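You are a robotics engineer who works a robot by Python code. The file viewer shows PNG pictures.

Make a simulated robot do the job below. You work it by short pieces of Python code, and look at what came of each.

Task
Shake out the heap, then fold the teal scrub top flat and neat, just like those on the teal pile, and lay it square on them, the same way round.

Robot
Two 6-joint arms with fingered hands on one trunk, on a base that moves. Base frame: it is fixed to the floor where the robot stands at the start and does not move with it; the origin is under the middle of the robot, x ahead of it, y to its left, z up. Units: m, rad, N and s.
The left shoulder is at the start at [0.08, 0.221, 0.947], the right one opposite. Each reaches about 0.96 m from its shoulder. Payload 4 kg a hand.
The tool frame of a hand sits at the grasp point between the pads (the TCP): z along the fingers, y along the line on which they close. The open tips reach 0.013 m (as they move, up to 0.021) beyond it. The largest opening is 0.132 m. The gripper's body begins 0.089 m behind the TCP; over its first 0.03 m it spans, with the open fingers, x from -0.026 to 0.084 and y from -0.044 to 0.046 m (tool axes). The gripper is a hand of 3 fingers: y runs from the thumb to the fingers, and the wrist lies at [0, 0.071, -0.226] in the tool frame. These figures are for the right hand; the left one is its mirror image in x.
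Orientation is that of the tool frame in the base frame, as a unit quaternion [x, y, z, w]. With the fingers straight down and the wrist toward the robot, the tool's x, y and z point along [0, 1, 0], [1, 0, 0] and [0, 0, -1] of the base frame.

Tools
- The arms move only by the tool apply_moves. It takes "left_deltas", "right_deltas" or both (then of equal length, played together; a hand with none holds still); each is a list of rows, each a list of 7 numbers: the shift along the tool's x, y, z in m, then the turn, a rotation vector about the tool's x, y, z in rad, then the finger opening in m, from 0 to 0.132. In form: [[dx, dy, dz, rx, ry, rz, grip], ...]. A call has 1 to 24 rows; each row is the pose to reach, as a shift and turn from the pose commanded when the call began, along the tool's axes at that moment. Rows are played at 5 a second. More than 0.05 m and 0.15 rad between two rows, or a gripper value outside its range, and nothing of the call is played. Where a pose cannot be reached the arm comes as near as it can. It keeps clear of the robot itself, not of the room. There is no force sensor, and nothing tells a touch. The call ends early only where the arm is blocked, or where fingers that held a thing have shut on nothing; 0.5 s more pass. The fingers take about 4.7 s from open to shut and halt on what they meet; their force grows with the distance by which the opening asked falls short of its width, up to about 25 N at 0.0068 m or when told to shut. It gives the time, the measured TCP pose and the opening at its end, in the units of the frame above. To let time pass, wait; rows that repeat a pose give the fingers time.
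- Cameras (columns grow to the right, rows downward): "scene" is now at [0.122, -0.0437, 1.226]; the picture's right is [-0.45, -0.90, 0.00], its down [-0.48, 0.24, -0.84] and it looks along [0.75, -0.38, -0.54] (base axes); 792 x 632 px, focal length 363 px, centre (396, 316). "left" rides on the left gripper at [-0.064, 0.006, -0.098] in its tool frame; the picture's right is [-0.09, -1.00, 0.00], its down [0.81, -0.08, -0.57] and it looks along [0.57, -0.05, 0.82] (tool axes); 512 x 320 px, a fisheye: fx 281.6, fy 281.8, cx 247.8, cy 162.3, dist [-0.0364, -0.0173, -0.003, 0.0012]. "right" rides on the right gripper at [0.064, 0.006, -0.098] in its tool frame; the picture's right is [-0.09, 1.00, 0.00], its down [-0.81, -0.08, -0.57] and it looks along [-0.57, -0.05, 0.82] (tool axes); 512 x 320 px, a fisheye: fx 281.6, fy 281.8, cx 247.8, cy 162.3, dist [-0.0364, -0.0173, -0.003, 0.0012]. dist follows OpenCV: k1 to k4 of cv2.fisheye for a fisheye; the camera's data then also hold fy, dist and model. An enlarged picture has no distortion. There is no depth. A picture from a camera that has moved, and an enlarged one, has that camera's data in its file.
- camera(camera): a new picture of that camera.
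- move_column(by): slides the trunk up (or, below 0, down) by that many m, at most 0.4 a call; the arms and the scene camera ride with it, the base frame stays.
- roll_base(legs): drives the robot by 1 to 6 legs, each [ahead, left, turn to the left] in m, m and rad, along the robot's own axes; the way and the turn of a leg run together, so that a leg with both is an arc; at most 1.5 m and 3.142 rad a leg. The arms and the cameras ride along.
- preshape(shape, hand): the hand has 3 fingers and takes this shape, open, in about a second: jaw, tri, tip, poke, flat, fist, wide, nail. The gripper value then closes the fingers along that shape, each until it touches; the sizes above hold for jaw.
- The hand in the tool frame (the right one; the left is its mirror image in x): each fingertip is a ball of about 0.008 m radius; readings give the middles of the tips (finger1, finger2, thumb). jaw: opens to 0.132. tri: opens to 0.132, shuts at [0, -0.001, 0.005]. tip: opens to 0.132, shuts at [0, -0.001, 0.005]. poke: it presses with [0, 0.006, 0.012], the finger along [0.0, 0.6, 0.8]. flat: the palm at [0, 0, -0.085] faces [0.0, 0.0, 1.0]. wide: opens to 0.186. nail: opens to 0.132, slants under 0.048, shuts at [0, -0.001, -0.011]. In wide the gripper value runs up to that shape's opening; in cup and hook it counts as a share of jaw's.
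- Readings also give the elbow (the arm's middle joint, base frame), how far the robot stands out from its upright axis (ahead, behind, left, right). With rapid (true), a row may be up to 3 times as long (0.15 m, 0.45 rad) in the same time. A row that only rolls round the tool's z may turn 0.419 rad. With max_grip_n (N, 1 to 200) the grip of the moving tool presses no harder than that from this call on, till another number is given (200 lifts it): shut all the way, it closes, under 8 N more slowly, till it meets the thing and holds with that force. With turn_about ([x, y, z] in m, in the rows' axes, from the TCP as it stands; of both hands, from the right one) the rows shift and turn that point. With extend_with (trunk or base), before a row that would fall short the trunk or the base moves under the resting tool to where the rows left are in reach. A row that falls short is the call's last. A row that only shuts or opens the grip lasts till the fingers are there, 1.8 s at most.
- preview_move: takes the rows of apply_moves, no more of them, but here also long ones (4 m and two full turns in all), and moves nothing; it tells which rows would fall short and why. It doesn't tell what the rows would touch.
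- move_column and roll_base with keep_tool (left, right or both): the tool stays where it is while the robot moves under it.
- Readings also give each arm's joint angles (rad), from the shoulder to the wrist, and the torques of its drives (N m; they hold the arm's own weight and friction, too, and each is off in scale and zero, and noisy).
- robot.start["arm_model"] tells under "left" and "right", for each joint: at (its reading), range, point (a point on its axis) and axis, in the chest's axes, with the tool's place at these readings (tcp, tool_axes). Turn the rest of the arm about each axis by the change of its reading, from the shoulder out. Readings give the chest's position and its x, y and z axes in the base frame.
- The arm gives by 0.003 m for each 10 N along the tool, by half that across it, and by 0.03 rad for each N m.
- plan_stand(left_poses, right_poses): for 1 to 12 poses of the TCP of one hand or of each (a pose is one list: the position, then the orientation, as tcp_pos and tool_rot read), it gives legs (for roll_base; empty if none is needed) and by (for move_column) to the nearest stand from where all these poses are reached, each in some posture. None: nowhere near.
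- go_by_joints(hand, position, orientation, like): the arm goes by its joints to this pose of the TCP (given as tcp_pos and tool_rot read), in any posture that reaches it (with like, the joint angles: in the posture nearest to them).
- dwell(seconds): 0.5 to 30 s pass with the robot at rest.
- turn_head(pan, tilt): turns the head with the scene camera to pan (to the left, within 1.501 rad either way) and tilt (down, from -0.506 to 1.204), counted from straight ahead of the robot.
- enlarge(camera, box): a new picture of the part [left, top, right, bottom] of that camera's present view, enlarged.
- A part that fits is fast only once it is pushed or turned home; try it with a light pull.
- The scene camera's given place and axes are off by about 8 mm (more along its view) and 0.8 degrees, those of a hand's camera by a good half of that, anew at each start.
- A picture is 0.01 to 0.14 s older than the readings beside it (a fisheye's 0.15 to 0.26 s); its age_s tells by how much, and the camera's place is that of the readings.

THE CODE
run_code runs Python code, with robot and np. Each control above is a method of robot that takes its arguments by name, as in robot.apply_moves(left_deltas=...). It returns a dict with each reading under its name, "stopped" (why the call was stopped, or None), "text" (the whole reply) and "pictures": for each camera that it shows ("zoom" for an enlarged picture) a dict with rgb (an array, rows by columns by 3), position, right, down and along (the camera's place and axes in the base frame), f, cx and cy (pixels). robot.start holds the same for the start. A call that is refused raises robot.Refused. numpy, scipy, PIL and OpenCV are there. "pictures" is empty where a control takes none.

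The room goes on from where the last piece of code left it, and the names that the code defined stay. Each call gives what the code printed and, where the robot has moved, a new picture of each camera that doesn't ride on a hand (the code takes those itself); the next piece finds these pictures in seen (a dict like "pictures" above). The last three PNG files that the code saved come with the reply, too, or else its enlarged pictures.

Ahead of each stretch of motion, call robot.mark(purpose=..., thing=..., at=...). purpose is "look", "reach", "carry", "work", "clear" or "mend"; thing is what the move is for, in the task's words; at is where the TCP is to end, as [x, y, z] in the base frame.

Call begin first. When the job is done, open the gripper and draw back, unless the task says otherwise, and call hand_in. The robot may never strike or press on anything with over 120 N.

Request:
begin()

```text
The code runs in /workdir/runs/start0.
clock: 0.0
left_tcp_pos: [0.7277, 0.2207, 0.4167]
left_tool_rot: [0.685, 0.685, 0.175, 0.175]
left_width: 0.1318
left_shape: jaw
left_fingertips: [[-0.0127, 0.0744, 0.0045], [0.0117, 0.0747, 0.0054], [-0.0001, -0.0745, 0.0042]]
left_joint angles: [0.0, 0.646, 0.0, 0.977, 0.0, -1.82, 0.0]
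left_joint torques: [-0.57, 19.64, 0.16, 8.59, 0.28, -0.17, 0.09]
left_elbow: [0.336, 0.221, 0.671]
right_tcp_pos: [0.2689, -0.2086, 0.9873]
right_tool_rot: [0.707, 0.707, -0.001, -0.001]
right_width: 0.1318
right_shape: jaw
right_fingertips: [[0.0126, 0.0744, 0.0049], [-0.0127, 0.074, 0.0043], [-0.0008, -0.0747, 0.0044]]
right_joint angles: [-0.047, 1.318, 0.0, 2.279, -0.033, 1.99, 0.023]
right_joint torques: [0.19, 16.33, 0.92, -2.89, 0.02, -0.49, 0.02]
right_elbow: [0.452, -0.203, 0.89]
trunk travel left (down, up): [-0.2, 0.64]
robot x, y, heading: [-0.0021, -0.0012, -0.002]
stands out: [0.81, 0.29, 0.29, 0.3]
chest position: [0.0032, 0.0, 0.9472]
chest axes: [[1.0, 0.0, -0.0033], [0.0, 1.0, 0.0], [0.0033, 0.0, 1.0]]
head pan, tilt: [-0.461, 0.567]
at 0 s; pictures: scene
```

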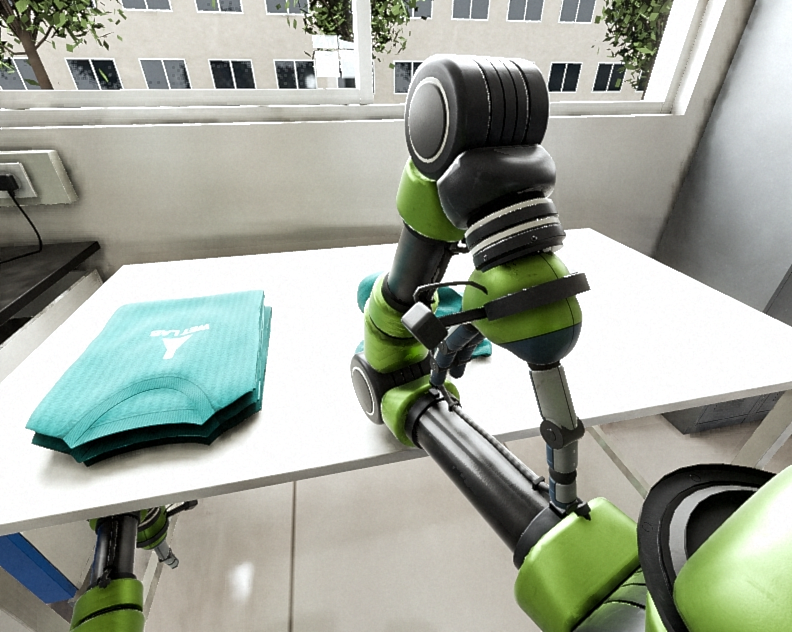

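```python
import json
for k,v in robot.start.items():
    if k=='pictures':
        for c,p in v.items():
            print(c,{a:b for a,b in p.items() if a!='rgb'})
    else: print(k, v)
from PIL import Image
for c in ['left','right']:
    r=robot.camera(camera=c)
    p=r['pictures'][c]
    print({a:b for a,b in p.items() if a!='rgb'})
    Image.fromarray(p['rgb']).save(f'{c}.png')
```

```text
stopped None
text clock: 0.0
left_tcp_pos: [0.7277, 0.2207, 0.4167]
left_tool_rot: [0.685, 0.685, 0.175, 0.175]
left_width: 0.1318
left_shape: jaw
left_fingertips: [[-0.0127, 0.0744, 0.0045], [0.0117, 0.0747, 0.0054], [-0.0001, -0.0745, 0.0042]]
left_joint angles: [0.0, 0.646, 0.0, 0.977, 0.0, -1.82, 0.0]
left_joint torques: [-0.57, 19.64, 0.16, 8.59, 0.28, -0.17, 0.09]
left_elbow: [0.336, 0.221, 0.671]
right_tcp_pos: [0.2689, -0.2086, 0.9873]
right_tool_rot: [0.707, 0.707, -0.001, -0.001]
right_width: 0.1318
right_shape: jaw
right_fingertips: [[0.0126, 0.0744, 0.0049], [-0.0127, 0.074, 0.0043], [-0.0008, -0.0747, 0.0044]]
right_joint angles: [-0.047, 1.318, 0.0, 2.279, -0.033, 1.99, 0.023]
right_joint torques: [0.19, 16.33, 0.92, -2.89, 0.02, -0.49, 0.02]
right_elbow: [0.452, -0.203, 0.89]
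trunk travel left (down, up): [-0.2, 0.64]
robot x, y, heading: [-0.0021, -0.0012, -0.002]
stands out: [0.81, 0.29, 0.29, 0.3]
chest position: [0.0032, 0.0, 0.9472]
chest axes: [[1.0, 0.0, -0.0033], [0.0, 1.0, 0.0], [0.0033, 0.0, 1.0]]
head pan, tilt: [-0.461, 0.567]
clock 0.0
left_tcp_pos [0.7277, 0.2207, 0.4167]
left_tool_rot [0.685, 0.685, 0.175, 0.175]
left_width 0.1318
left_shape jaw
left_fingertips [[-0.0127, 0.0744, 0.0045], [0.0117, 0.0747, 0.0054], [-0.0001, -0.0745, 0.0042]]
left_joint angles [0.0, 0.646, 0.0, 0.977, 0.0, -1.82, 0.0]
left_joint torques [-0.57, 19.64, 0.16, 8.59, 0.28, -0.17, 0.09]
left_elbow [0.336, 0.221, 0.671]
right_tcp_pos [0.2689, -0.2086, 0.9873]
right_tool_rot [0.707, 0.707, -0.001, -0.001]
right_width 0.1318
right_shape jaw
right_fingertips [[0.0126, 0.0744, 0.0049], [-0.0127, 0.074, 0.0043], [-0.0008, -0.0747, 0.0044]]
right_joint angles [-0.047, 1.318, 0.0, 2.279, -0.033, 1.99, 0.023]
right_joint torques [0.19, 16.33, 0.92, -2.89, 0.02, -0.49, 0.02]
right_elbow [0.452, -0.203, 0.89]
trunk travel left (down, up) [-0.2, 0.64]
robot x, y, heading [-0.0021, -0.0012, -0.002]
stands out [0.81, 0.29, 0.29, 0.3]
chest position [0.0032, 0.0, 0.9472]
chest axes [[1.0, 0.0, -0.0033], [0.0, 1.0, 0.0], [0.0033, 0.0, 1.0]]
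head pan, tilt [-0.461, 0.567]
scene {'position': array([ 0.122 , -0.0437,  1.226 ]), 'right': array([-0.445 , -0.8955,  0.0015]), 'down': array([-0.4838,  0.239 , -0.8419]), 'along': array([ 0.7536, -0.3754, -0.5396]), 'f': 363.3, 'cx': 396.0, 'cy': 316.0, 'age_s': 0.04}
right {'position': array([ 0.2753, -0.1449,  1.0852]), 'right': array([ 9.957e-01, -9.260e-02, -5.000e-04]), 'down': array([-0.0754, -0.8147,  0.575 ]), 'along': array([-0.0536, -0.5725, -0.8181]), 'f': 281.6, 'cx': 247.8, 'cy': 162.3, 'fy': 281.8, 'dist': array([-0.0364, -0.0173, -0.003 ,  0.0012]), 'model': 'fisheye', 'age_s': 0.204}
left {'position': array([0.686 , 0.1563, 0.5058]), 'right': array([-0.874 , -0.0923, -0.4772]), 'down': array([-0.3417,  0.8149,  0.4682]), 'along': array([ 0.3457,  0.5722, -0.7437]), 'f': 281.6, 'cx': 247.8, 'cy': 162.3, 'fy': 281.8, 'dist': array([-0.0364, -0.0173, -0.003 ,  0.0012]), 'model': 'fisheye', 'age_s': 0.216}
arm_model {'left': {'at': [-0.00035, 0.6463, 0.0, 0.97756, -0.00017, -1.81951, -0.00017], 'range': [[-1.8675, 1.8675], [-1.15192, 2.16421], [0.0, 0.0], [0.03491, 2.56563], [-2.86234, 2.86234], [-2.00713, 2.00713], [-3.00197, 3.00197]], 'point': [[0.0765, 0.2208, 0.104], [0.0768, 0.2208, 0.0004], [0.1449, 0.2208, -0.0892], [0.3339, 0.2207, -0.2752], [0.4453, 0.2207, -0.307], [0.6775, 0.2206, -0.2939], [0.6641, 0.2206, -0.3626]], 'axis': [[-0.0033, 0.0, 1.0], [-0.0003, -1.0, 0.0], [0.0, 0.0, 0.0], [-0.0003, -1.0, 0.0], [-0.9984, 0.0003, -0.0564], [-0.0003, -1.0, -0.0001], [0.1911, -0.0002, 0.9816]], 'slides': [False, False, False, False, False, False, False], 'tcp': [0.725, 0.2206, -0.5255], 'tool_axes': [[0.0004, 1.0, 0.0001], [0.8748, -0.0004, 0.4845], [0.4845, -0.0001, -0.8748]]}, 'right': {'at': [-0.04712, 1.31807, 0.0, 2.27923, -0.03334, 1.9902, 0.02199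], 'range': [[-1.8675, 1.8675], [-1.15192, 2.16421], [0.0, 0.0], [0.03491, 2.56563], [-2.86234, 2.86234], [-2.00713, 2.00713], [-3.00197, 3.00197]], 'point': [[0.0765, -0.2209, 0.104], [0.0768, -0.2209, 0.0004], [0.1857, -0.2157, -0.0274], [0.4492, -0.2033, -0.0554], [0.4347, -0.204, 0.0596], [0.3318, -0.2088, 0.268], [0.2871, -0.2088, 0.2142]], 'axis': [[0.0033, 0.0, -1.0], [0.0471, -0.9989, 0.0001], [0.0, 0.0, 0.0], [0.0471, -0.9989, 0.0001], [-0.4426, -0.0208, 0.8965], [0.0172, -0.9997, -0.0147], [-0.6386, 0.0003, -0.7695]], 'slides': [False, False, False, False, False, False, False], 'tcp': [0.2623, -0.2087, 0.0421], 'tool_axes': [[-0.0002, 1.0, 0.0006], [1.0, 0.0002, 0.0054], [0.0054, 0.0006, -1.0]]}}
{'position': array([0.686 , 0.1563, 0.5058]), 'right': array([-0.874 , -0.0923, -0.4772]), 'down': array([-0.3417,  0.8149,  0.4682]), 'along': array([ 0.3457,  0.5722, -0.7437]), 'f': 281.6, 'cx': 247.8, 'cy': 162.3, 'fy': 281.8, 'dist': array([-0.0364, -0.0173, -0.003 ,  0.0012]), 'model': 'fisheye', 'age_s': 0.216}
{'position': array([ 0.2753, -0.1449,  1.0852]), 'right': array([ 9.957e-01, -9.260e-02, -5.000e-04]), 'down': array([-0.0754, -0.8147,  0.575 ]), 'along': array([-0.0536, -0.5725, -0.8181]), 'f': 281.6, 'cx': 247.8, 'cy': 162.3, 'fy': 281.8, 'dist': array([-0.0364, -0.0173, -0.003 ,  0.0012]), 'model': 'fisheye', 'age_s': 0.204}
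at 0 s; pictures: left.png, right.png
```

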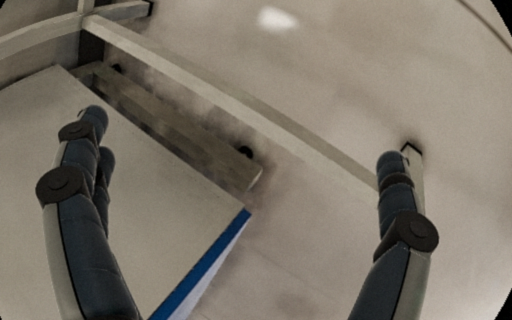

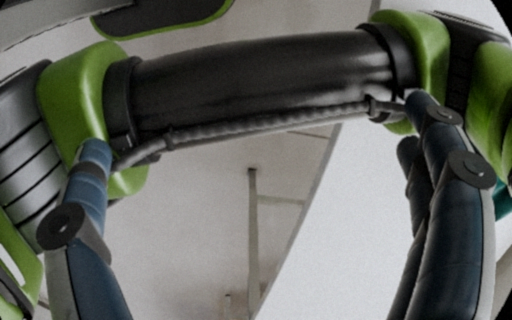

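```python
import numpy as np, cv2
from scipy.spatial.transform import Rotation as R
np.set_printoptions(precision=4,suppress=True,linewidth=160)
def ray(p,u,v):
    if p.get('model')=='fisheye':
        K=np.array([[p['f'],0,p['cx']],[0,p['fy'],p['cy']],[0,0,1.]])
        xy=cv2.fisheye.undistortPoints(np.array([[[u,v]]],float),K,np.array(p['dist'],float).reshape(4,1))[0,0]
    else:
        xy=[(u-p['cx'])/p['f'],(v-p['cy'])/p.get('fy',p['f'])]
    d=np.array(p['right'])*xy[0]+np.array(p['down'])*xy[1]+np.array(p['along'])
    return np.array(p['position']),d/np.linalg.norm(d)
def onz(p,u,v,z):
    o,d=ray(p,u,v); return o+d*(z-o[2])/d[2]
def proj(p,P):
    P=np.atleast_2d(np.array(P,float))-np.array(p['position'])
    c=np.stack([P@np.array(p['right']),P@np.array(p['down']),P@np.array(p['along'])],1)
    if p.get('model')=='fisheye':
        r=np.hypot(c[:,0],c[:,1]); th=np.arctan2(r,c[:,2]); k=p['dist']
        td=th*(1+k[0]*th**2+k[1]*th**4+k[2]*th**6+k[3]*th**8)
        s=td/np.maximum(r,1e-9)
        return np.stack([p['f']*c[:,0]*s+p['cx'],p['fy']*c[:,1]*s+p['cy']],1)
    return np.stack([p['f']*c[:,0]/c[:,2]+p['cx'],p.get('fy',p['f'])*c[:,1]/c[:,2]+p['cy']],1)
def tri(obs):
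    A=np.zeros((3,3));b=np.zeros(3)
    rs=[ray(*o) for o in obs]
    for o,d in rs:
        M=np.eye(3)-np.outer(d,d);A+=M;b+=M@o
    X=np.linalg.solve(A,b)
    return X,[float(np.linalg.norm(np.cross(X-o,d))) for o,d in rs]
def save(p,name,scale=1):
    im=Image.fromarray(p['rgb'] if isinstance(p,dict) else p)
    if scale!=1: im=im.resize((int(im.width*scale),int(im.height*scale)),Image.LANCZOS)
    im.save(name)
S0=robot.start['pictures']['scene']
for z in (0.70,0.75,0.8):
    print(z)
    for n,uv in dict(tFL=(122,265),tFR=(590,229),tN0=(0,527),tN1=(400,450),tN2=(791,381),tR=(791,325),tL=(0,381),pFL=(125,305),pFR=(263,290),pNL=(27,428),pNR=(257,390),heap=(440,320)).items():
        print(' ',n,onz(S0,*uv,z))
Z0=robot.enlarge(camera='scene',box=[10,260,300,490])['pictures']['zoom']
save(Z0,'z0.png')
Z1=robot.enlarge(camera='scene',box=[330,240,530,400])['pictures']['zoom']
save(Z1,'z1.png')
print({a:b for a,b in Z0.items() if a!='rgb'},Z0['rgb'].shape)
```

```text
0.7
  tFL [1.5624 0.288  0.7   ]
  tFR [ 1.1076 -1.4646  0.7   ]
  tN0 [0.611  0.3339 0.7   ]
  tN1 [ 0.4748 -0.2275  0.7   ]
  tN2 [ 0.262  -1.0415  0.7   ]
  tR [ 0.3646 -1.3079  0.7   ]
  tL [0.9979 0.4455 0.7   ]
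  pFL [1.2452 0.2476 0.7   ]
  pFR [ 1.1645 -0.1146  0.7   ]
  pNL [0.816  0.3556 0.7   ]
  pNR [ 0.732  -0.0319  0.7   ]
  heap [ 0.7877 -0.505   0.7   ]
0.75
  tFL [1.4255 0.2564 0.75  ]
  tFR [ 1.0139 -1.3295  0.75  ]
  tN0 [0.5645 0.298  0.75  ]
  tN1 [ 0.4413 -0.2101  0.75  ]
  tN2 [ 0.2486 -0.9467  0.75  ]
  tR [ 0.3416 -1.1877  0.75  ]
  tL [0.9146 0.399  0.75  ]
  pFL [1.1384 0.2199 0.75  ]
  pFR [ 1.0654 -0.1078  0.75  ]
  pNL [0.7501 0.3177 0.75  ]
  pNR [ 0.674  -0.0331  0.75  ]
  heap [ 0.7244 -0.4612  0.75  ]
0.8
  tFL [1.2886 0.2249 0.8   ]
  tFR [ 0.9202 -1.1944  0.8   ]
  tN0 [0.518  0.2621 0.8   ]
  tN1 [ 0.4078 -0.1926  0.8   ]
  tN2 [ 0.2353 -0.8518  0.8   ]
  tR [ 0.3185 -1.0676  0.8   ]
  tL [0.8314 0.3525 0.8   ]
  pFL [1.0317 0.1922 0.8   ]
  pFR [ 0.9663 -0.1011  0.8   ]
  pNL [0.6841 0.2797 0.8   ]
  pNR [ 0.616  -0.0342  0.8   ]
  heap [ 0.6611 -0.4173  0.8   ]
{'position': array([ 0.122 , -0.0437,  1.226 ]), 'right': array([-0.445 , -0.8955,  0.0015]), 'down': array([-0.4838,  0.239 , -0.8419]), 'along': array([ 0.7536, -0.3754, -0.5396]), 'f': 992.2, 'cx': 1054.2, 'cy': 154.9, 'age_s': 0.04} (632, 792, 3)
at 0 s; pictures: z0.png, z1.png
```

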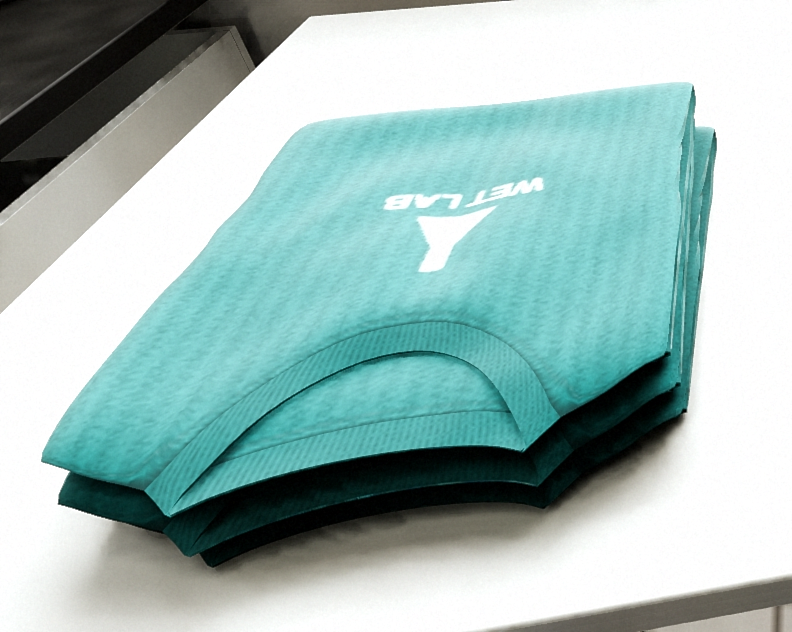

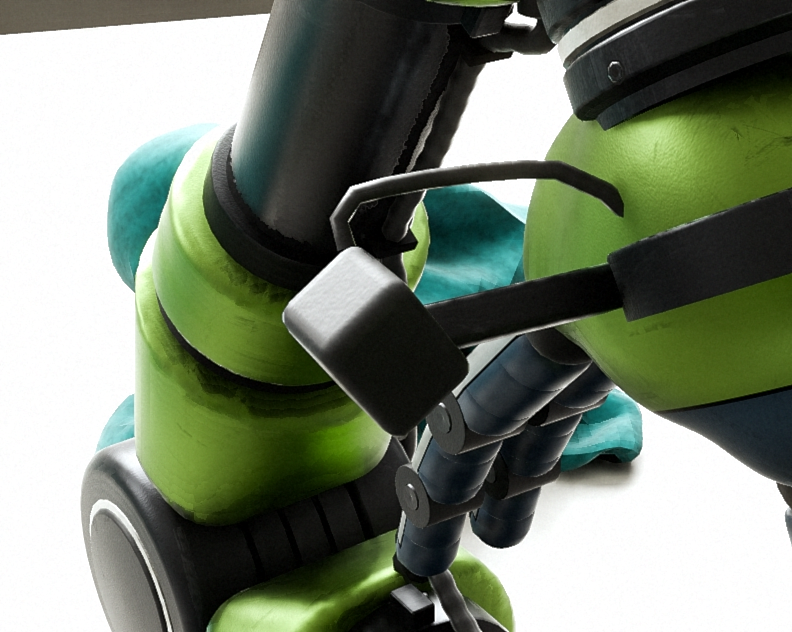

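```python
AM=robot.start['arm_model']
IDX=[0,1,3,4,5,6]
def fk_chest(side,q,pts=False):
    m=AM[side]; T=np.eye(4); P=[]
    for i in range(7):
        a=np.array(m['axis'][i],float); p=np.array(m['point'][i],float)
        P.append(T[:3,:3]@p+T[:3,3])
        if np.linalg.norm(a)<1e-6: continue
        Rm=R.from_rotvec(a/np.linalg.norm(a)*(q[i]-m['at'][i])).as_matrix()
        Ti=np.eye(4);Ti[:3,:3]=Rm;Ti[:3,3]=p-Rm@p
        T=T@Ti
    pos=T[:3,:3]@np.array(m['tcp'])+T[:3,3]
    A=np.array(m['tool_axes'],float).T
    U,_,Vt=np.linalg.svd(A);A=U@Vt
    rot=T[:3,:3]@A
    return (pos,rot,np.array(P)) if pts else (pos,rot)
for s in ('left','right'):
    print(s,fk_chest(s,[0]*7,True))
robot.mark(purpose='look',thing='table and teal pile',at=list(robot.start['left_tcp_pos']))
r=robot.turn_head(pan=0.15,tilt=0.95)
print(r['text']); print(r.keys())
```

```text
left (array([ 0.1708,  0.2208, -0.9345]), array([[-0.0002,  0.7639,  0.6453],
       [ 1.    ,  0.0001,  0.0001],
       [ 0.    ,  0.6453, -0.7639]]), array([[ 0.0765,  0.2208,  0.104 ],
       [ 0.0768,  0.2208,  0.0004],
       [ 0.0772,  0.2208, -0.1121],
       [ 0.1161,  0.2208, -0.3745],
       [ 0.0784,  0.2208, -0.484 ],
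       [ 0.0792,  0.2208, -0.7166],
       [ 0.0794,  0.2208, -0.7866]]))
right (array([ 0.1707, -0.2208, -0.9346]), array([[ 0.0001,  0.7639,  0.6453],
       [ 1.    , -0.0001, -0.    ],
       [ 0.    ,  0.6453, -0.7639]]), array([[ 0.0765, -0.2209,  0.104 ],
       [ 0.0768, -0.2209,  0.0004],
       [ 0.0771, -0.2208, -0.1121],
       [ 0.116 , -0.2208, -0.3745],
       [ 0.0784, -0.2209, -0.4842],
       [ 0.0792, -0.2208, -0.7166],
       [ 0.0794, -0.2208, -0.7866]]))
clock: 1.4
left_tcp_pos: [0.7275, 0.2212, 0.4167]
left_tool_rot: [0.685, 0.685, 0.174, 0.174]
left_width: 0.1318
left_shape: jaw
left_fingertips: [[-0.0127, 0.0744, 0.0045], [0.0117, 0.0747, 0.0054], [-0.0001, -0.0745, 0.0042]]
left_joint angles: [0.0, 0.646, 0.0, 0.977, 0.0, -1.82, -0.002]
left_joint torques: [-1.14, 19.56, 0.4, 8.68, 0.26, -0.21, 0.1]
left_elbow: [0.336, 0.221, 0.671]
right_tcp_pos: [0.2689, -0.2083, 0.9876]
right_tool_rot: [0.707, 0.707, -0.001, -0.001]
right_width: 0.1318
right_shape: jaw
right_fingertips: [[0.0126, 0.0744, 0.0049], [-0.0127, 0.074, 0.0043], [-0.0008, -0.0747, 0.0044]]
right_joint angles: [-0.049, 1.318, 0.0, 2.278, -0.035, 1.99, 0.023]
right_joint torques: [0.12, 15.94, 0.72, -2.78, 0.06, -0.45, 0.07]
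right_elbow: [0.452, -0.203, 0.89]
trunk travel left (down, up): [-0.2, 0.64]
robot x, y, heading: [-0.0021, -0.0012, -0.002]
stands out: [0.81, 0.29, 0.29, 0.3]
chest position: [0.0032, 0.0001, 0.9472]
chest axes: [[1.0, 0.0, -0.0033], [0.0, 1.0, -0.0001], [0.0033, 0.0001, 1.0]]
head pan, tilt: [0.152, 0.949]
dict_keys(['stopped', 'text', 'clock', 'left_tcp_pos', 'left_tool_rot', 'left_width', 'left_shape', 'left_fingertips', 'left_joint angles', 'left_joint torques', 'left_elbow', 'right_tcp_pos', 'right_tool_rot', 'right_width', 'right_shape', 'right_fingertips', 'right_joint angles', 'right_joint torques', 'right_elbow', 'trunk travel left (down, up)', 'robot x, y, heading', 'stands out', 'chest position', 'chest axes', 'head pan, tilt', 'pictures'])
at 1 s; pictures: scene
```

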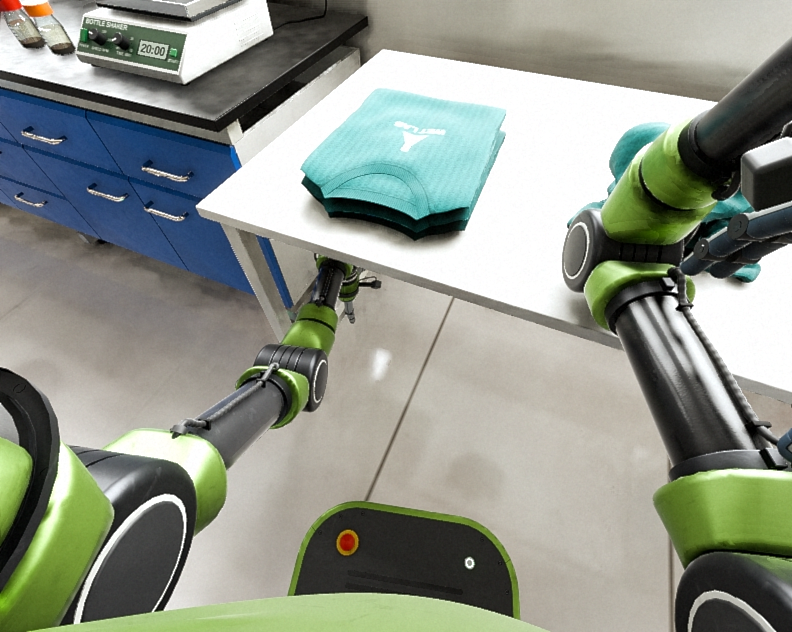

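```python
S1=seen['scene']; ST=r
print({a:b for a,b in S1.items() if a!='rgb'})
for n,(a,b) in dict(tFL=((122,265),(382,49)),pFR=((263,290),(507,110)),pNL=((27,428),(301,168)),pNR=((257,390),(471,207))).items():
    print(n,tri([(S0,*a),(S1,*b)]))
for z in (0.74,0.76,0.78):
    print(z,[onz(S1,*uv,z)[:2] for uv in [(382,49),(197,207),(455,293),(790,393),(715,102)]])
def Rz(a): return R.from_rotvec([0,0,a]).as_matrix()
def Ry(a): return R.from_rotvec([0,a,0]).as_matrix()
def Rx(a): return R.from_rotvec([a,0,0]).as_matrix()
KIN={}
for s in ('left','right'):
    p,Rt,P=fk_chest(s,[0]*7,True)
    KIN[s]=dict(R0=Rt,sh=P[1],el=P[3]-P[1],fo=P[5]-P[3],wt=Rt.T@(P[5]-p),sg=1 if s=='left' else -1,rng=np.array(AM[s]['range']))
def ik_chest(s,pos,rot):
    k=KIN[s];W=pos+rot@k['wt'];d=W-k['sh'];out=[]
    L1=np.hypot(k['el'][0],k['el'][2]);L2=np.hypot(k['fo'][0],k['fo'][2])
    a1=np.arctan2(k['el'][0],-k['el'][2]);a2=np.arctan2(k['fo'][0],-k['fo'][2])
    for flip in (0,1):
        yaw=np.arctan2(d[1],d[0]);rr=np.hypot(d[0],d[1])
        if flip: yaw=(yaw+2*np.pi)%(2*np.pi)-np.pi;rr=-rr
        D=np.hypot(rr,d[2]);c=(D*D-L1*L1-L2*L2)/(2*L1*L2)
        if abs(c)>1: continue
        e=np.arccos(c);ph=np.arctan2(rr,-d[2])
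        u=ph-np.arctan2(L2*np.sin(e),L1+L2*np.cos(e))
        q2=u-a1;q4=u+e-a2-q2
        M=(Rz(yaw)@Ry(-(q2+q4))).T@rot@k['R0'].T   # = Rz(a)Ry(-q6)Rz(c)
        b=np.arccos(np.clip(M[2,2],-1,1))
        for sb in (1,-1):
            a=np.arctan2(sb*M[1,2],sb*M[0,2]);cc=np.arctan2(sb*M[2,1],-sb*M[2,0])
            out.append(np.array([k['sg']*yaw,q2,0,q4,k['sg']*a,-sb*b,k['sg']*cc]))
    return out
def margin(s,q):
    g=KIN[s]['rng'];return min(min(q[i]-g[i,0],g[i,1]-q[i]) for i in IDX)
def chest(st=None):
    st=st or ST
    A=np.array(st['chest axes']).T;U,_,Vt=np.linalg.svd(A)
    return np.array(st['chest position']),U@Vt
def ik(s,pos,rot,ch=None,near=None,allsol=False):
    c,A=ch or chest()
    sol=[q for q in ik_chest(s,A.T@(np.array(pos)-c),A.T@rot) if margin(s,q)>0]
    if allsol: return sol
    if not sol: return None
    if near is None: return max(sol,key=lambda q:margin(s,q))
    return min(sol,key=lambda q:np.abs(q-near).sum())
def fk(s,q,ch=None):
    c,A=ch or chest();p,Rt,P=fk_chest(s,q,True)
    return c+A@p,A@Rt,c+P@A.T
def meas(s,st=None):
    st=st or ST
    return np.array(st[s+'_tcp_pos']),R.from_quat(st[s+'_tool_rot']).as_matrix()
for s in ('left','right'):
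    print(s,ik(s,*meas(s),allsol=True),ST[s+'_joint angles'],fk(s,ST[s+'_joint angles'])[0],meas(s)[0])
```

```text
{'position': array([0.1118, 0.0119, 1.1918]), 'right': array([ 0.1509, -0.9885, -0.0004]), 'down': array([-0.8058, -0.1228, -0.5793]), 'along': array([ 0.5726,  0.0878, -0.8151]), 'f': 363.3, 'cx': 396.0, 'cy': 316.0, 'age_s': 0.045}
tFL (array([1.4284, 0.2573, 0.7492]), [0.0003231945864079718, 0.00032319458640813446])
pFR (array([ 0.9143, -0.0968,  0.8274]), [0.0013172249686350644, 0.0013172249686350824])
pNL (array([0.6337, 0.2513, 0.8396]), [0.0014674601715216839, 0.0014674601715216507])
pNR (array([ 0.578 , -0.0335,  0.8355]), [0.002543731480928458, 0.002543731480928553])
0.74 [array([1.4567, 0.2627]), array([0.6275, 0.4813]), array([ 0.4879, -0.0258]), array([ 0.3841, -0.4745]), array([ 1.2358, -0.6625])]
0.76 [array([1.3972, 0.2516]), array([0.6046, 0.4606]), array([ 0.4713, -0.0241]), array([ 0.372, -0.453]), array([ 1.186 , -0.6326])]
0.78 [array([1.3377, 0.2405]), array([0.5818, 0.4398]), array([ 0.4546, -0.0225]), array([ 0.36  , -0.4315]), array([ 1.1363, -0.6028])]
left [array([ 0.0006,  0.6554,  0.    ,  0.9548, -0.0002, -1.8108, -0.0008])] [0.0, 0.646, 0.0, 0.977, 0.0, -1.82, -0.002] [0.726  0.2207 0.4189] [0.7275 0.2212 0.4167]
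right [array([-0.0481,  1.3103,  0.    ,  2.2721, -0.0342,  2.0002,  0.0224])] [-0.049, 1.318, 0.0, 2.278, -0.035, 1.99, 0.023] [ 0.2657 -0.2081  0.9887] [ 0.2689 -0.2083  0.9876]
at 1 s; pictures: none, as the robot has not moved
```

```python
def down(psi,tilt=0.,tdir=0.):
    # fingers down, tool y at heading psi; then fingers leaned by tilt toward heading tdir
    y=np.array([np.cos(psi),np.sin(psi),0]);z=np.array([0,0,-1.]);x=np.cross(y,z)
    M=np.stack([x,y,z],1)
    ax=np.array([np.sin(tdir),-np.cos(tdir),0])
    return R.from_rotvec(ax*tilt).as_matrix()@M
print(down(0),down(0,0.5)[:,2])
for H in (1.15,1.25,1.35,1.45):
    ch=(np.array([0,0,H]),np.eye(3))
    print('H',H)
    for tilt in (0,0.5):
      for psi in (0,45,90,135,160,-160,-135,-90,-45):
        s=''
        for x in np.arange(0.25,1.01,0.05):
            q=ik('right',[x,-0.25,0.755],down(np.radians(psi),tilt),ch)
            if q is None: s+='.'
            else:
                P=fk('right',q,ch)[2]
                s+='#' if P[3][2]>0.85 else 'e'
        print('  tilt',tilt,'psi %4d'%psi,s)
```

```text
[[ 0.  1.  0.]
 [ 1.  0.  0.]
 [ 0.  0. -1.]] [ 0.4794  0.     -0.8776]
H 1.15
  tilt 0 psi    0 ................
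  tilt 0 psi   45 ................
  tilt 0 psi   90 ........###.....
  tilt 0 psi  135 ..eeeeeee###....
  tilt 0 psi  160 ...eeeeee###....
  tilt 0 psi -160 ...eeeeee###....
  tilt 0 psi -135 ..eeeeeee###....
  tilt 0 psi  -90 ........###.....
  tilt 0 psi  -45 ................
  tilt 0.5 psi    0 ...........#....
  tilt 0.5 psi   45 ..........##....
  tilt 0.5 psi   90 ...eeeeeee###...
  tilt 0.5 psi  135 ...eeeeeeee###..
  tilt 0.5 psi  160 ....eeeeeeee##..
  tilt 0.5 psi -160 ...eeeeeeeee##..
  tilt 0.5 psi -135 ...eeeeeeee###..
  tilt 0.5 psi  -90 ...eeeeeee###...
  tilt 0.5 psi  -45 ..........##....
H 1.25
  tilt 0 psi    0 ................
  tilt 0 psi   45 ................
  tilt 0 psi   90 ##########......
  tilt 0 psi  135 ###########.....
  tilt 0 psi  160 ############....
  tilt 0 psi -160 ############....
  tilt 0 psi -135 ###########.....
  tilt 0 psi  -90 .....#####......
  tilt 0 psi  -45 ................
  tilt 0.5 psi    0 .........##.....
  tilt 0.5 psi   45 ############....
  tilt 0.5 psi   90 ############....
  tilt 0.5 psi  135 #############...
  tilt 0.5 psi  160 #############...
  tilt 0.5 psi -160 #############...
  tilt 0.5 psi -135 #############...
  tilt 0.5 psi  -90 ############....
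  tilt 0.5 psi  -45 .......#####....
H 1.35
  tilt 0 psi    0 ................
  tilt 0 psi   45 .......#........
  tilt 0 psi   90 #########.......
  tilt 0 psi  135 ##########......
  tilt 0 psi  160 ###########.....
  tilt 0 psi -160 ###########.....
  tilt 0 psi -135 ##########......
  tilt 0 psi  -90 #########.......
  tilt 0 psi  -45 .......#........
  tilt 0.5 psi    0 ##########......
  tilt 0.5 psi   45 ###########.....
  tilt 0.5 psi   90 ###########.....
  tilt 0.5 psi  135 ############....
  tilt 0.5 psi  160 ############....
  tilt 0.5 psi -160 ############....
  tilt 0.5 psi -135 ############....
  tilt 0.5 psi  -90 ###########.....
  tilt 0.5 psi  -45 ###########.....
H 1.45
  tilt 0 psi    0 .....##.........
  tilt 0 psi   45 #######.........
  tilt 0 psi   90 ########........
  tilt 0 psi  135 #########.......
  tilt 0 psi  160 #########.......
  tilt 0 psi -160 #########.......
  tilt 0 psi -135 #########.......
  tilt 0 psi  -90 ########........
  tilt 0 psi  -45 #.#####.........
  tilt 0.5 psi    0 #########.......
  tilt 0.5 psi   45 #########.......
  tilt 0.5 psi   90 ##########......
  tilt 0.5 psi  135 ##########......
  tilt 0.5 psi  160 ##########......
  tilt 0.5 psi -160 ##########......
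  tilt 0.5 psi -135 ##########......
  tilt 0.5 psi  -90 #########.......
  tilt 0.5 psi  -45 #########.......
at 1 s; pictures: none, as the robot has not moved
```

```python
from scipy.spatial.transform import Slerp
GR={'left':0.132,'right':0.132}
def upd(r):
    global ST
    if 'left_tcp_pos' in r: ST=r
    return r
def rows_of(base,path):
    p0,R0=base;out=[]
    for p,Rm,g in path:
        out.append([*map(float,R0.T@(np.array(p)-p0)),*map(float,R.from_matrix(R0.T@Rm).as_rotvec()),float(np.clip(g,0,0.132))])
    return out
def status(r=None):
    r=r or ST
    print('t',r['clock'],'stopped',r['stopped'],'base',r['robot x, y, heading'],'chest z',r['chest position'][2])
    for s in ('left','right'):
        print(' ',s,r[s+'_tcp_pos'],'w',r[s+'_width'],'q',r[s+'_joint angles'])
def play(L=None,Rr=None,verbose=True,**kw):
    paths={s:p for s,p in (('left',L),('right',Rr)) if p is not None}
    n=max(len(p) for p in paths.values())
    for s in paths: paths[s]=list(paths[s])+[paths[s][-1]]*(n-len(paths[s]))
    base={s:meas(s) for s in paths}
    k=int(np.ceil(n/24));cuts=[round(i*n/k) for i in range(k+1)]
    for a,b in zip(cuts[:-1],cuts[1:]):
        args={s+'_deltas':rows_of(base[s],paths[s][a:b]) for s in paths}
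        r=upd(robot.apply_moves(**args,**kw))
        for s in paths: base[s]=(np.array(paths[s][b-1][0]),paths[s][b-1][1]);GR[s]=paths[s][b-1][2]
        extra=[l for l in r['text'].split('\n') if not any(l.startswith(x) for x in ('clock','left_','right_','trunk travel','robot x','stands out','chest ','head pan'))]
        if extra: print('  >>',extra)
        if r['stopped']: print('STOPPED',r['stopped']);break
    if verbose: status()
    return r
def prev(L=None,Rr=None):
    args={s+'_deltas':rows_of(meas(s),p[:24]) for s,p in (('left',L),('right',Rr)) if p is not None}
    r=robot.preview_move(**args);print(r['text']);return r
def jpath(s,q0,q1,n):
    q0=np.array(q0,float);q1=np.array(q1,float)
    p0,R0=meas(s);pm,Rm,_=fk(s,q0);out=[]
    for i in range(1,n+1):
        t=i/n;u=0.5*t+0.5*(3*t*t-2*t**3)
        p,Rt,_=fk(s,q0+(q1-q0)*u)
        out.append((p+(p0-pm)*(1-u),Rt,GR[s]))
    return out
def steps(s,path):
    p,Rm=meas(s);a=b=0
    for p2,R2,_ in path:
        a=max(a,np.linalg.norm(p2-p));b=max(b,R.from_matrix(Rm.T@R2).magnitude());p,Rm=p2,R2
    return a,b
qL1=np.array([0,-0.42,0,2.2,0,-1.85,0])
qR1=np.array([0.25,1.318,0,1.3,-0.03,0.9,0.02])
PL=jpath('left',ST['left_joint angles'],qL1,20);PR=jpath('right',ST['right_joint angles'],qR1,20)
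print(steps('left',PL),steps('right',PR))
for t in np.linspace(0,1,6):
    for s,q1 in (('left',qL1),('right',qR1)):
        q=np.array(ST[s+'_joint angles'])*(1-t)+q1*t
        p,Rt,P=fk(s,q);print(s,'tcp',p,'elbow',P[3],'wrist',P[5])
prev(PL,PR);
```

```text
(np.float64(0.023042618276064582), 0.00792260256236327) (np.float64(0.0322518765566137), 0.13029260612999413)
left tcp [0.726  0.2207 0.4189] elbow [0.3361 0.2209 0.6708] wrist [0.6796 0.2209 0.6507]
right tcp [ 0.2657 -0.2081  0.9887] elbow [ 0.4522 -0.2025  0.8903] wrist [ 0.3363 -0.2082  1.2142]
left tcp [0.6681 0.2207 0.383 ] elbow [0.2718 0.2209 0.6229] wrist [0.6158 0.2209 0.6135]
right tcp [ 0.2466 -0.2179  1.0524] elbow [ 0.4526 -0.2248  0.8903] wrist [ 0.4017 -0.2242  1.2306]
left tcp [0.601  0.2207 0.3619] elbow [0.1988 0.2208 0.5896] wrist [0.5429 0.2209 0.5911]
right tcp [ 0.2551 -0.2279  1.1332] elbow [ 0.4517 -0.247   0.8903] wrist [ 0.4679 -0.2482  1.234 ]
left tcp [0.5283 0.2208 0.3573] elbow [0.1204 0.2208 0.5726] wrist [0.4643 0.2209 0.5849]
right tcp [ 0.298  -0.2438  1.2179] elbow [ 0.4495 -0.2692  0.8903] wrist [ 0.5315 -0.2799  1.2243]
left tcp [0.4533 0.2208 0.3697] elbow [0.0402 0.2208 0.5725] wrist [0.3836 0.2209 0.5956]
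right tcp [ 0.3755 -0.2721  1.291 ] elbow [ 0.4459 -0.2912  0.8903] wrist [ 0.5894 -0.3188  1.2019]
left tcp [0.3797 0.2208 0.3992] elbow [-0.0382  0.2208  0.5894] wrist [0.3043 0.2209 0.6233]
right tcp [ 0.4803 -0.3178  1.3371] elbow [ 0.4411 -0.3129  0.8903] wrist [ 0.6386 -0.3634  1.1675]
every row is in reach
left fingertips at the last pose, as now bent (base frame): [[0.442, 0.208, 0.439], [0.442, 0.232, 0.439], [0.321, 0.22, 0.352]]
right fingertips at the last pose, as now bent (base frame): [[0.443, -0.298, 1.275], [0.437, -0.321, 1.275], [0.51, -0.325, 1.406]]
at 1 s; pictures: scene
```

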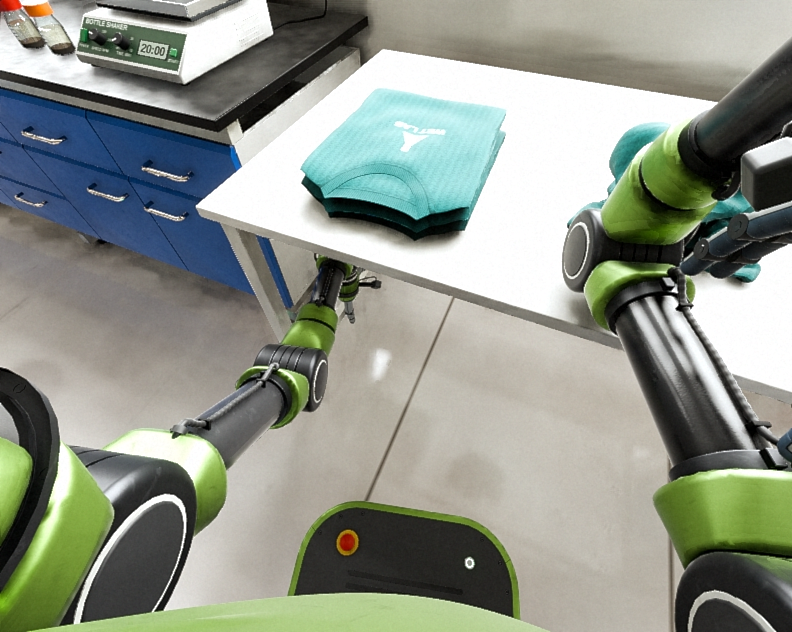

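```python
robot.mark(purpose='reach',thing='heap (arms out from under the table first)',at=[0.38,0.22,0.8])
r=play(PL,PR)
print(r['stands out'], r['left_elbow'], r['right_elbow'])
if not r['stopped'] and r['left_tcp_pos'][0]<0.40:
    r=upd(robot.move_column(by=0.4)); status(); print(r['trunk travel left (down, up)'])
```

```text
>> ["left joints allow a turn about the tool's z of: [2.967, -0.873]", "right joints allow a turn about the tool's z of: [1.92, -1.92]"]
t 6.7 stopped None base [-0.0021, -0.0012, -0.002] chest z 0.9471
  left [0.3798, 0.2202, 0.3989] w 0.1318 q [-0.005, -0.422, 0.0, 2.203, -0.003, -1.85, 0.003]
  right [0.4783, -0.318, 1.3379] w 0.1318 q [0.25, 1.316, 0.0, 1.316, -0.026, 0.887, 0.019]
[0.7, 0.29, 0.29, 0.41] [-0.039, 0.221, 0.59] [0.441, -0.313, 0.89]
t 11.9 stopped None base [-0.0021, -0.0012, -0.002] chest z 1.3472
  left [0.38, 0.2204, 0.7979] w 0.1318 q [-0.003, -0.424, 0.0, 2.201, -0.003, -1.845, 0.002]
  right [0.4785, -0.3183, 1.7367] w 0.1318 q [0.251, 1.312, 0.0, 1.321, -0.026, 0.887, 0.019]
[-0.6, 0.24]
at 12 s; pictures: scene
```

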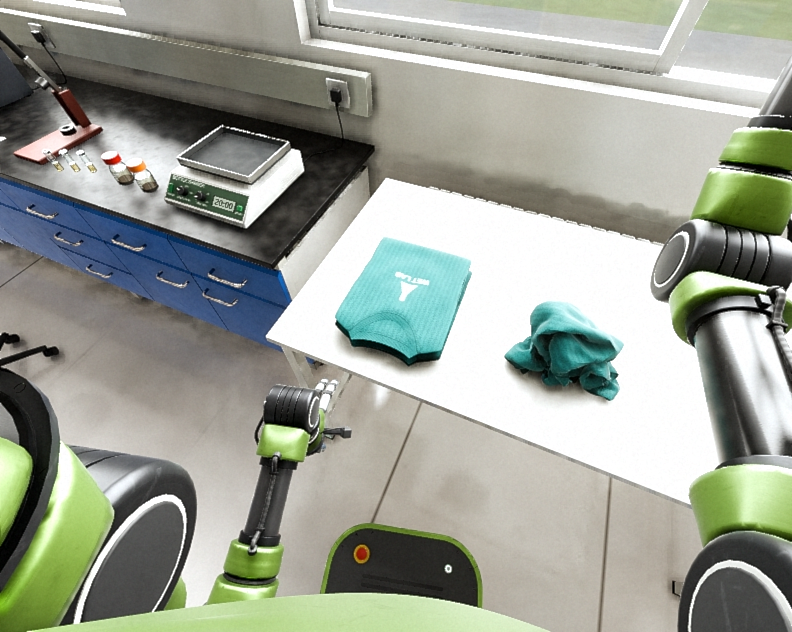

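```python
S2=seen['scene']
for n,(a,b) in dict(tFL=((382,49),(387,178)),tNL=((197,207),(266,337)),pFR=((507,110),(471,260)),pNL=((301,168),(335,314)),pNR=((471,207),(444,346))).items():
    print(n,tri([(S1,*a),(S2,*b)]))
Z2=robot.enlarge(camera='scene',box=[485,285,645,413])['pictures']['zoom'];save(Z2,'z0.png')
Z3=robot.enlarge(camera='scene',box=[315,230,495,374])['pictures']['zoom'];save(Z3,'z1.png')
```

```text
tFL (array([1.2772, 0.2263, 0.8005]), [0.0029252979821772244, 0.002925297982177087])
tNL (array([0.5501, 0.4128, 0.8069]), [0.0013928049318306618, 0.0013928049318305544])
pFR (array([ 0.8484, -0.087 ,  0.8585]), [0.00012185460230000217, 0.00012185460229996377])
pNL (array([0.6138, 0.2429, 0.8544]), [4.242229591202065e-05, 4.242229591208498e-05])
pNR (array([ 0.567 , -0.0325,  0.8464]), [0.001680493930202582, 0.001680493930202593])
at 12 s; pictures: z0.png, z1.png
```

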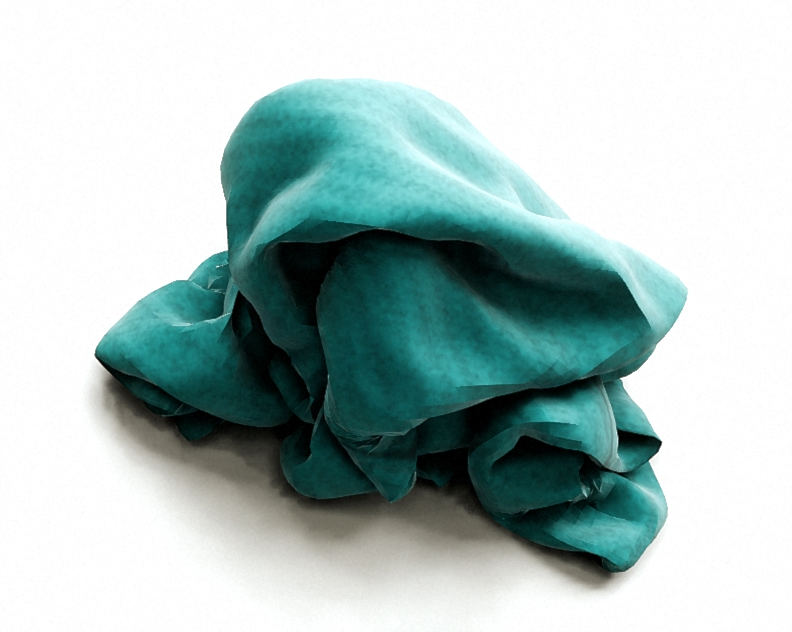

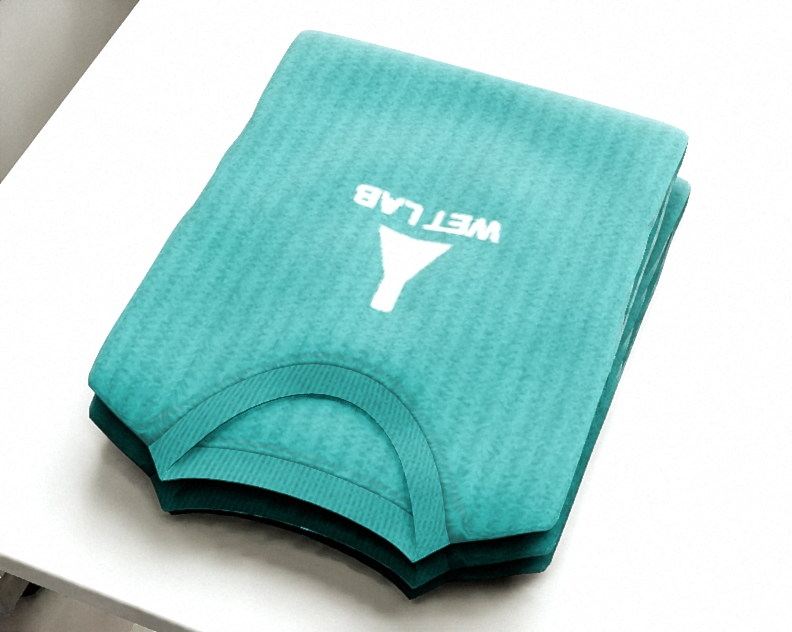

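```python
TZ=0.80
print([onz(S2,*uv,TZ) for uv in [(387,178),(266,337),(420,401),(690,506),(660,244)]])
print('heap',[onz(S2,*uv,TZ+0.01) for uv in [(505,356),(610,400),(552,388)]], onz(S2,560,325,0.9))
def rframe(st=None):
    x,y,h=(st or ST)['robot x, y, heading'];return np.array([x,y,0.]),Rz(h)
def W(p,Rm=None):
    o,A=rframe()
    return o+A@np.array(p,float) if Rm is None else (o+A@np.array(p,float),A@Rm)
def Lc(p):
    o,A=rframe();return (np.array(p,float)-o)@A
qs={}
for s,sg in (('left',1),('right',-1)):
    p,Rm=W([0.44,0.33*sg,1.12],down(np.radians(100*sg),0.5))
    print(s,ik(s,p,Rm,allsol=True));qs[s]=ik(s,p,Rm,near=np.array([0,0.3,0,1.3,0,-1,0]))
for t in np.linspace(0,1,6):
    for s in qs:
        q=np.array(ST[s+'_joint angles'])*(1-t)+qs[s]*t
        p,Rt,P=fk(s,q);print(s,'tcp',p,'elbow',P[3],'wrist',P[5],q)
```

```text
[array([1.2786, 0.2235, 0.8   ]), array([0.5531, 0.4174, 0.8   ]), array([0.4406, 0.0064, 0.8   ]), array([ 0.3058, -0.5382,  0.8   ]), array([ 1.0648, -0.6741,  0.8   ])]
heap [array([ 0.5832, -0.1863,  0.81  ]), array([ 0.5038, -0.4192,  0.81  ]), array([ 0.514, -0.292,  0.81 ])] [ 0.6302 -0.2901  0.9   ]
left []
right []
Traceback (most recent call last):
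  File "code9", line 18, in <module>
    q=np.array(ST[s+'_joint angles'])*(1-t)+qs[s]*t
                                            ~~~~~^~
TypeError: unsupported operand type(s) for *: 'NoneType' and 'float'
at 12 s; pictures: none, as the robot has not moved
```

```python
def reachmap(s,H,rots,zs,y,xs=np.arange(0.25,1.01,0.05)):
    ch=(np.array([0,0,H]),np.eye(3))
    for name,Rm in rots:
        print(name)
        for z in zs:
            t=''
            for x in xs:
                q=ik(s,[x,y,z],Rm,ch)
                t+='.' if q is None else ('#' if margin(s,q)>0.1 else '+')
            print('   z %.2f'%z,t)
reachmap('right',1.347,[((psi,t),down(np.radians(psi),t)) for psi in (-90,-135,-160) for t in (0,0.5,1.0,1.57)],[0.8,0.95,1.1,1.3,1.5,1.7],-0.3)
```

```text
(-90, 0)
   z 0.80 .....+####......
   z 0.95 .........+#.....
   z 1.10 ..........+.....
   z 1.30 ................
   z 1.50 ................
   z 1.70 ................
(-90, 0.5)
   z 0.80 .+#########.....
   z 0.95 ....++#######...
   z 1.10 ........++###...
   z 1.30 ...........+#...
   z 1.50 #+..............
   z 1.70 +...............
(-90, 1.0)
   z 0.80 .+##########....
   z 0.95 ..+###########..
   z 1.10 .....+#########.
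   z 1.30 ......++#######.
   z 1.50 ####+...++####..
   z 1.70 ####+...+##.....
(-90, 1.57)
   z 0.80 ##+#######......
   z 0.95 ..+##########...
   z 1.10 ..++###########.
   z 1.30 ......+#########
   z 1.50 .....+#########.
   z 1.70 .#############..
(-135, 0)
   z 0.80 ###########.....
   z 0.95 ..++########....
   z 1.10 ........+###....
   z 1.30 ..........##....
   z 1.50 .........+......
   z 1.70 ................
(-135, 0.5)
   z 0.80 ############....
   z 0.95 ..++##########..
   z 1.10 .....+########..
   z 1.30 .......+######..
   z 1.50 ##......+####...
   z 1.70 ++.....+#.......
(-135, 1.0)
   z 0.80 .+##########....
   z 0.95 .+############..
   z 1.10 .....+#########.
   z 1.30 ......+#########
   z 1.50 ...++##########.
   z 1.70 .############...
(-135, 1.57)
   z 0.80 ##+######.......
   z 0.95 ..###########...
   z 1.10 .+############..
   z 1.30 ......+#########
   z 1.50 ......+#########
   z 1.70 .#############..
(-160, 0)
   z 0.80 ###########.....
   z 0.95 ..+#########....
   z 1.10 ......++#####...
   z 1.30 .........+##....
   z 1.50 .........+......
   z 1.70 ................
(-160, 0.5)
   z 0.80 ############....
   z 0.95 ...+##########..
   z 1.10 .....+#########.
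   z 1.30 ......+#######..
   z 1.50 #+......+####...
   z 1.70 +......+#+......
(-160, 1.0)
   z 0.80 +###########....
   z 0.95 .#############..
   z 1.10 .....+#########.
   z 1.30 .......#########
   z 1.50 ....+##########.
   z 1.70 .############...
(-160, 1.57)
   z 0.80 #+#######.......
   z 0.95 ++##########....
   z 1.10 .#############..
   z 1.30 ......+#########
   z 1.50 ......+#########
   z 1.70 .++############.
at 12 s; pictures: none, as the robot has not moved
```

```python
qs={}
for s,sg in (('left',1),('right',-1)):
    p,Rm=W([0.47,0.33*sg,1.03],down(np.radians(125*sg),0.75))
    print(s,ik(s,p,Rm,allsol=True));qs[s]=ik(s,p,Rm,near=np.array([0,0.3,0,1.3,0,-1,0]))
for t in np.linspace(0,1,6):
    for s in qs:
        q=np.array(ST[s+'_joint angles'])*(1-t)+qs[s]*t
        p,Rt,P=fk(s,q);print(s,'tcp',p,'elbow',P[3],'wrist',P[5],q)
PL=jpath('left',ST['left_joint angles'],qs['left'],24);PR=jpath('right',ST['right_joint angles'],qs['right'],24)
print(steps('left',PL),steps('right',PR))
prev(PL,PR);
```

```text
left [array([ 0.6781, -0.1522,  0.    ,  2.4391,  1.1419, -1.557 ,  1.7095]), array([ 0.6781, -0.1522,  0.    ,  2.4391, -1.9997,  1.557 , -1.4321])]
right [array([ 0.689 , -0.15  ,  0.    ,  2.4381,  1.1459, -1.5624,  1.7077]), array([ 0.689 , -0.15  ,  0.    ,  2.4381, -1.9957,  1.5624, -1.4339])]
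left tcp [0.3792 0.2204 0.7993] elbow [-0.0394  0.2207  0.99  ] wrist [0.3031 0.2197 1.0232] [-0.003 -0.424  0.     2.201 -0.003 -1.845  0.002]
right tcp [ 0.4746 -0.3187  1.7379] elbow [ 0.4405 -0.3139  1.2884] wrist [ 0.6336 -0.3636  1.5688] [ 0.251  1.312  0.     1.321 -0.026  0.887  0.019]
left tcp [0.4231 0.2441 0.8416] elbow [-0.0189  0.2071  0.984 ] wrist [0.3154 0.2519 1.0519] [ 0.1332 -0.3696  0.      2.2486  0.226  -1.7874  0.3435]
right tcp [ 0.5501 -0.456   1.6739] elbow [ 0.4001 -0.3341  1.1835] wrist [ 0.6059 -0.4068  1.4495] [0.3386 1.0196 0.     1.5444 0.2084 0.3971 0.3567]
left tcp [0.4516 0.2732 0.8853] elbow [0.003  0.199  0.9792] wrist [0.3198 0.2865 1.0811] [ 0.2695 -0.3153  0.      2.2962  0.455  -1.7298  0.685 ]
right tcp [ 0.6257 -0.5504  1.5333] elbow [ 0.3329 -0.3361  1.0926] wrist [ 0.5478 -0.4339  1.3429] [ 0.4262  0.7272  0.      1.7678  0.4427 -0.0928  0.6945]
left tcp [0.4671 0.2995 0.9297] elbow [0.0251 0.1967 0.9754] wrist [0.316  0.3216 1.1102] [ 0.4057 -0.2609  0.      2.3438  0.6839 -1.6722  1.0265]
right tcp [ 0.6553 -0.5576  1.3401] elbow [ 0.2478 -0.3158  1.0233] wrist [ 0.4678 -0.4403  1.2567] [ 0.5138  0.4348  0.      1.9913  0.6771 -0.5827  1.0322]
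left tcp [0.4726 0.318  0.9773] elbow [0.0462 0.1999 0.9727] wrist [0.3043 0.3553 1.1391] [ 0.5419 -0.2065  0.      2.3915  0.9129 -1.6146  1.368 ]
right tcp [ 0.6037 -0.4714  1.1533] elbow [ 0.1551 -0.2726  0.9815] wrist [ 0.3762 -0.4246  1.1969] [ 0.6014  0.1424  0.      2.2147  0.9115 -1.0726  1.37  ]
left tcp [0.4693 0.3268 1.0309] elbow [0.0653 0.2083 0.9711] wrist [0.2854 0.3857 1.1673] [ 0.6781 -0.1522  0.      2.4391  1.1419 -1.557   1.7095]
right tcp [ 0.468  -0.3311  1.0308] elbow [ 0.066  -0.2094  0.9708] wrist [ 0.2839 -0.3893  1.1672] [ 0.689  -0.15    0.      2.4381  1.1459 -1.5624  1.7077]
(np.float64(0.014648542643658462), 0.12024343603758562) (np.float64(0.0527178974063882), 0.1916810175121702)
right hand would fall short: row 21 (row 21: joint 6 at its end (1 is at the shoulder); short by 0.036 m and 5.184 rad; another posture of the arm reaches the last pose; with extend_with the robot looks for a place from which the rows are in reach)
left fingertips at the last pose, as now bent (base frame): [[0.448, 0.395, 1.006], [0.433, 0.381, 0.993], [0.501, 0.266, 1.059]]
right fingertips at the last pose, as now bent (base frame): [[0.448, -0.399, 1.006], [0.433, -0.385, 0.992], [0.502, -0.27, 1.059]]
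at 12 s; pictures: scene
```

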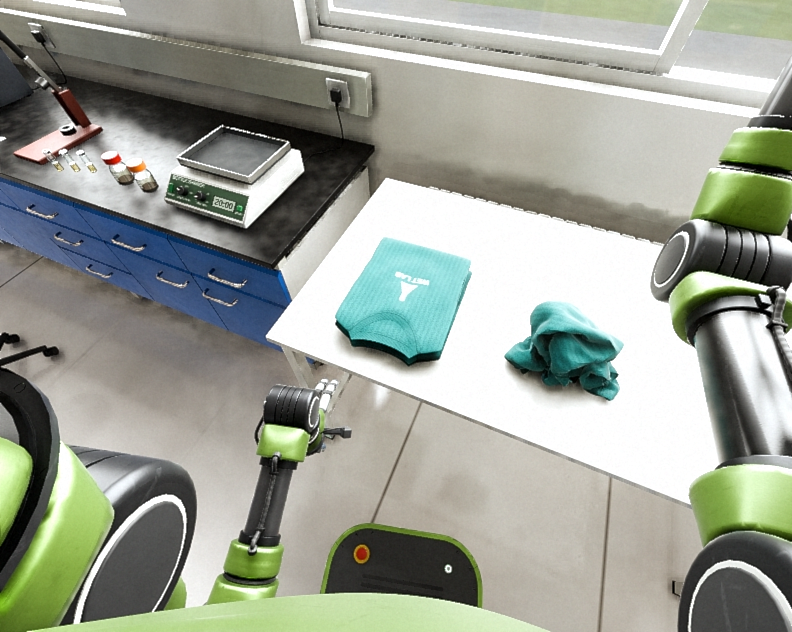

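```python
PL=jpath('left',ST['left_joint angles'],qs['left'],32);PR=jpath('right',ST['right_joint angles'],qs['right'],32)
print(steps('left',PL),steps('right',PR))
robot.mark(purpose='reach',thing='heap',at=[0.5,-0.3,1.03])
r=play(PL,PR)
```

```text
(np.float64(0.010994552629407765), 0.09015856005217461) (np.float64(0.03956435177172241), 0.14383906028416646)
  >> ["left joints allow a turn about the tool's z of: [0.873, -0.524]", "right joints allow a turn about the tool's z of: [0.175, -4.887]"]
  >> ["left joints allow a turn about the tool's z of: [0.524, -1.222]", "right joints allow a turn about the tool's z of: [1.222, -0.524]"]
t 20.5 stopped None base [-0.0021, -0.0012, -0.002] chest z 1.3472
  left [0.4682, 0.3283, 1.0322] w 0.1318 q [0.686, -0.152, 0.0, 2.447, 1.147, -1.564, 1.712]
  right [0.4676, -0.3308, 1.0319] w 0.1318 q [0.695, -0.154, 0.0, 2.445, 1.15, -1.56, 1.71]
at 21 s; pictures: scene
```

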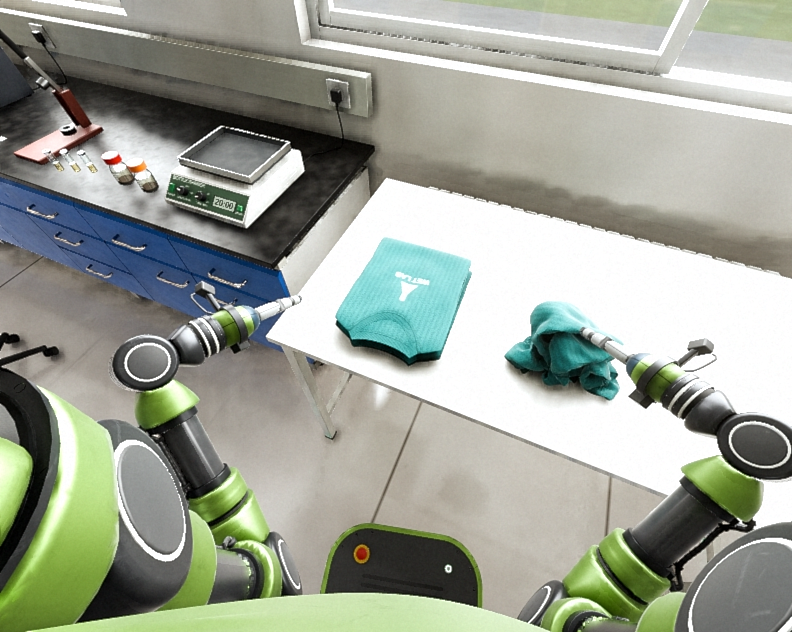

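```python
robot.mark(purpose='reach',thing='heap',at=[0.53,-0.2,1.03])
r=upd(robot.roll_base(legs=[[0.03,-0.40,-0.245]]));status()
r=upd(robot.turn_head(pan=0.0,tilt=0.95))
S3=r['pictures']['scene']
```

```text
t 23.2 stopped None base [-0.0212, -0.4078, -0.246] chest z 1.3472
  left [0.5151, -0.2002, 1.0315] w 0.1318 q [0.686, -0.152, 0.0, 2.447, 1.147, -1.564, 1.712]
  right [0.3525, -0.8392, 1.032] w 0.1318 q [0.695, -0.154, 0.0, 2.443, 1.15, -1.56, 1.709]
Traceback (most recent call last):
  File "code13", line 5, in <module>
    S3=r['pictures']['scene']
       ~~~~~~~~~~~~~^^^^^^^^^
KeyError: 'scene'
at 24 s; pictures: scene
```

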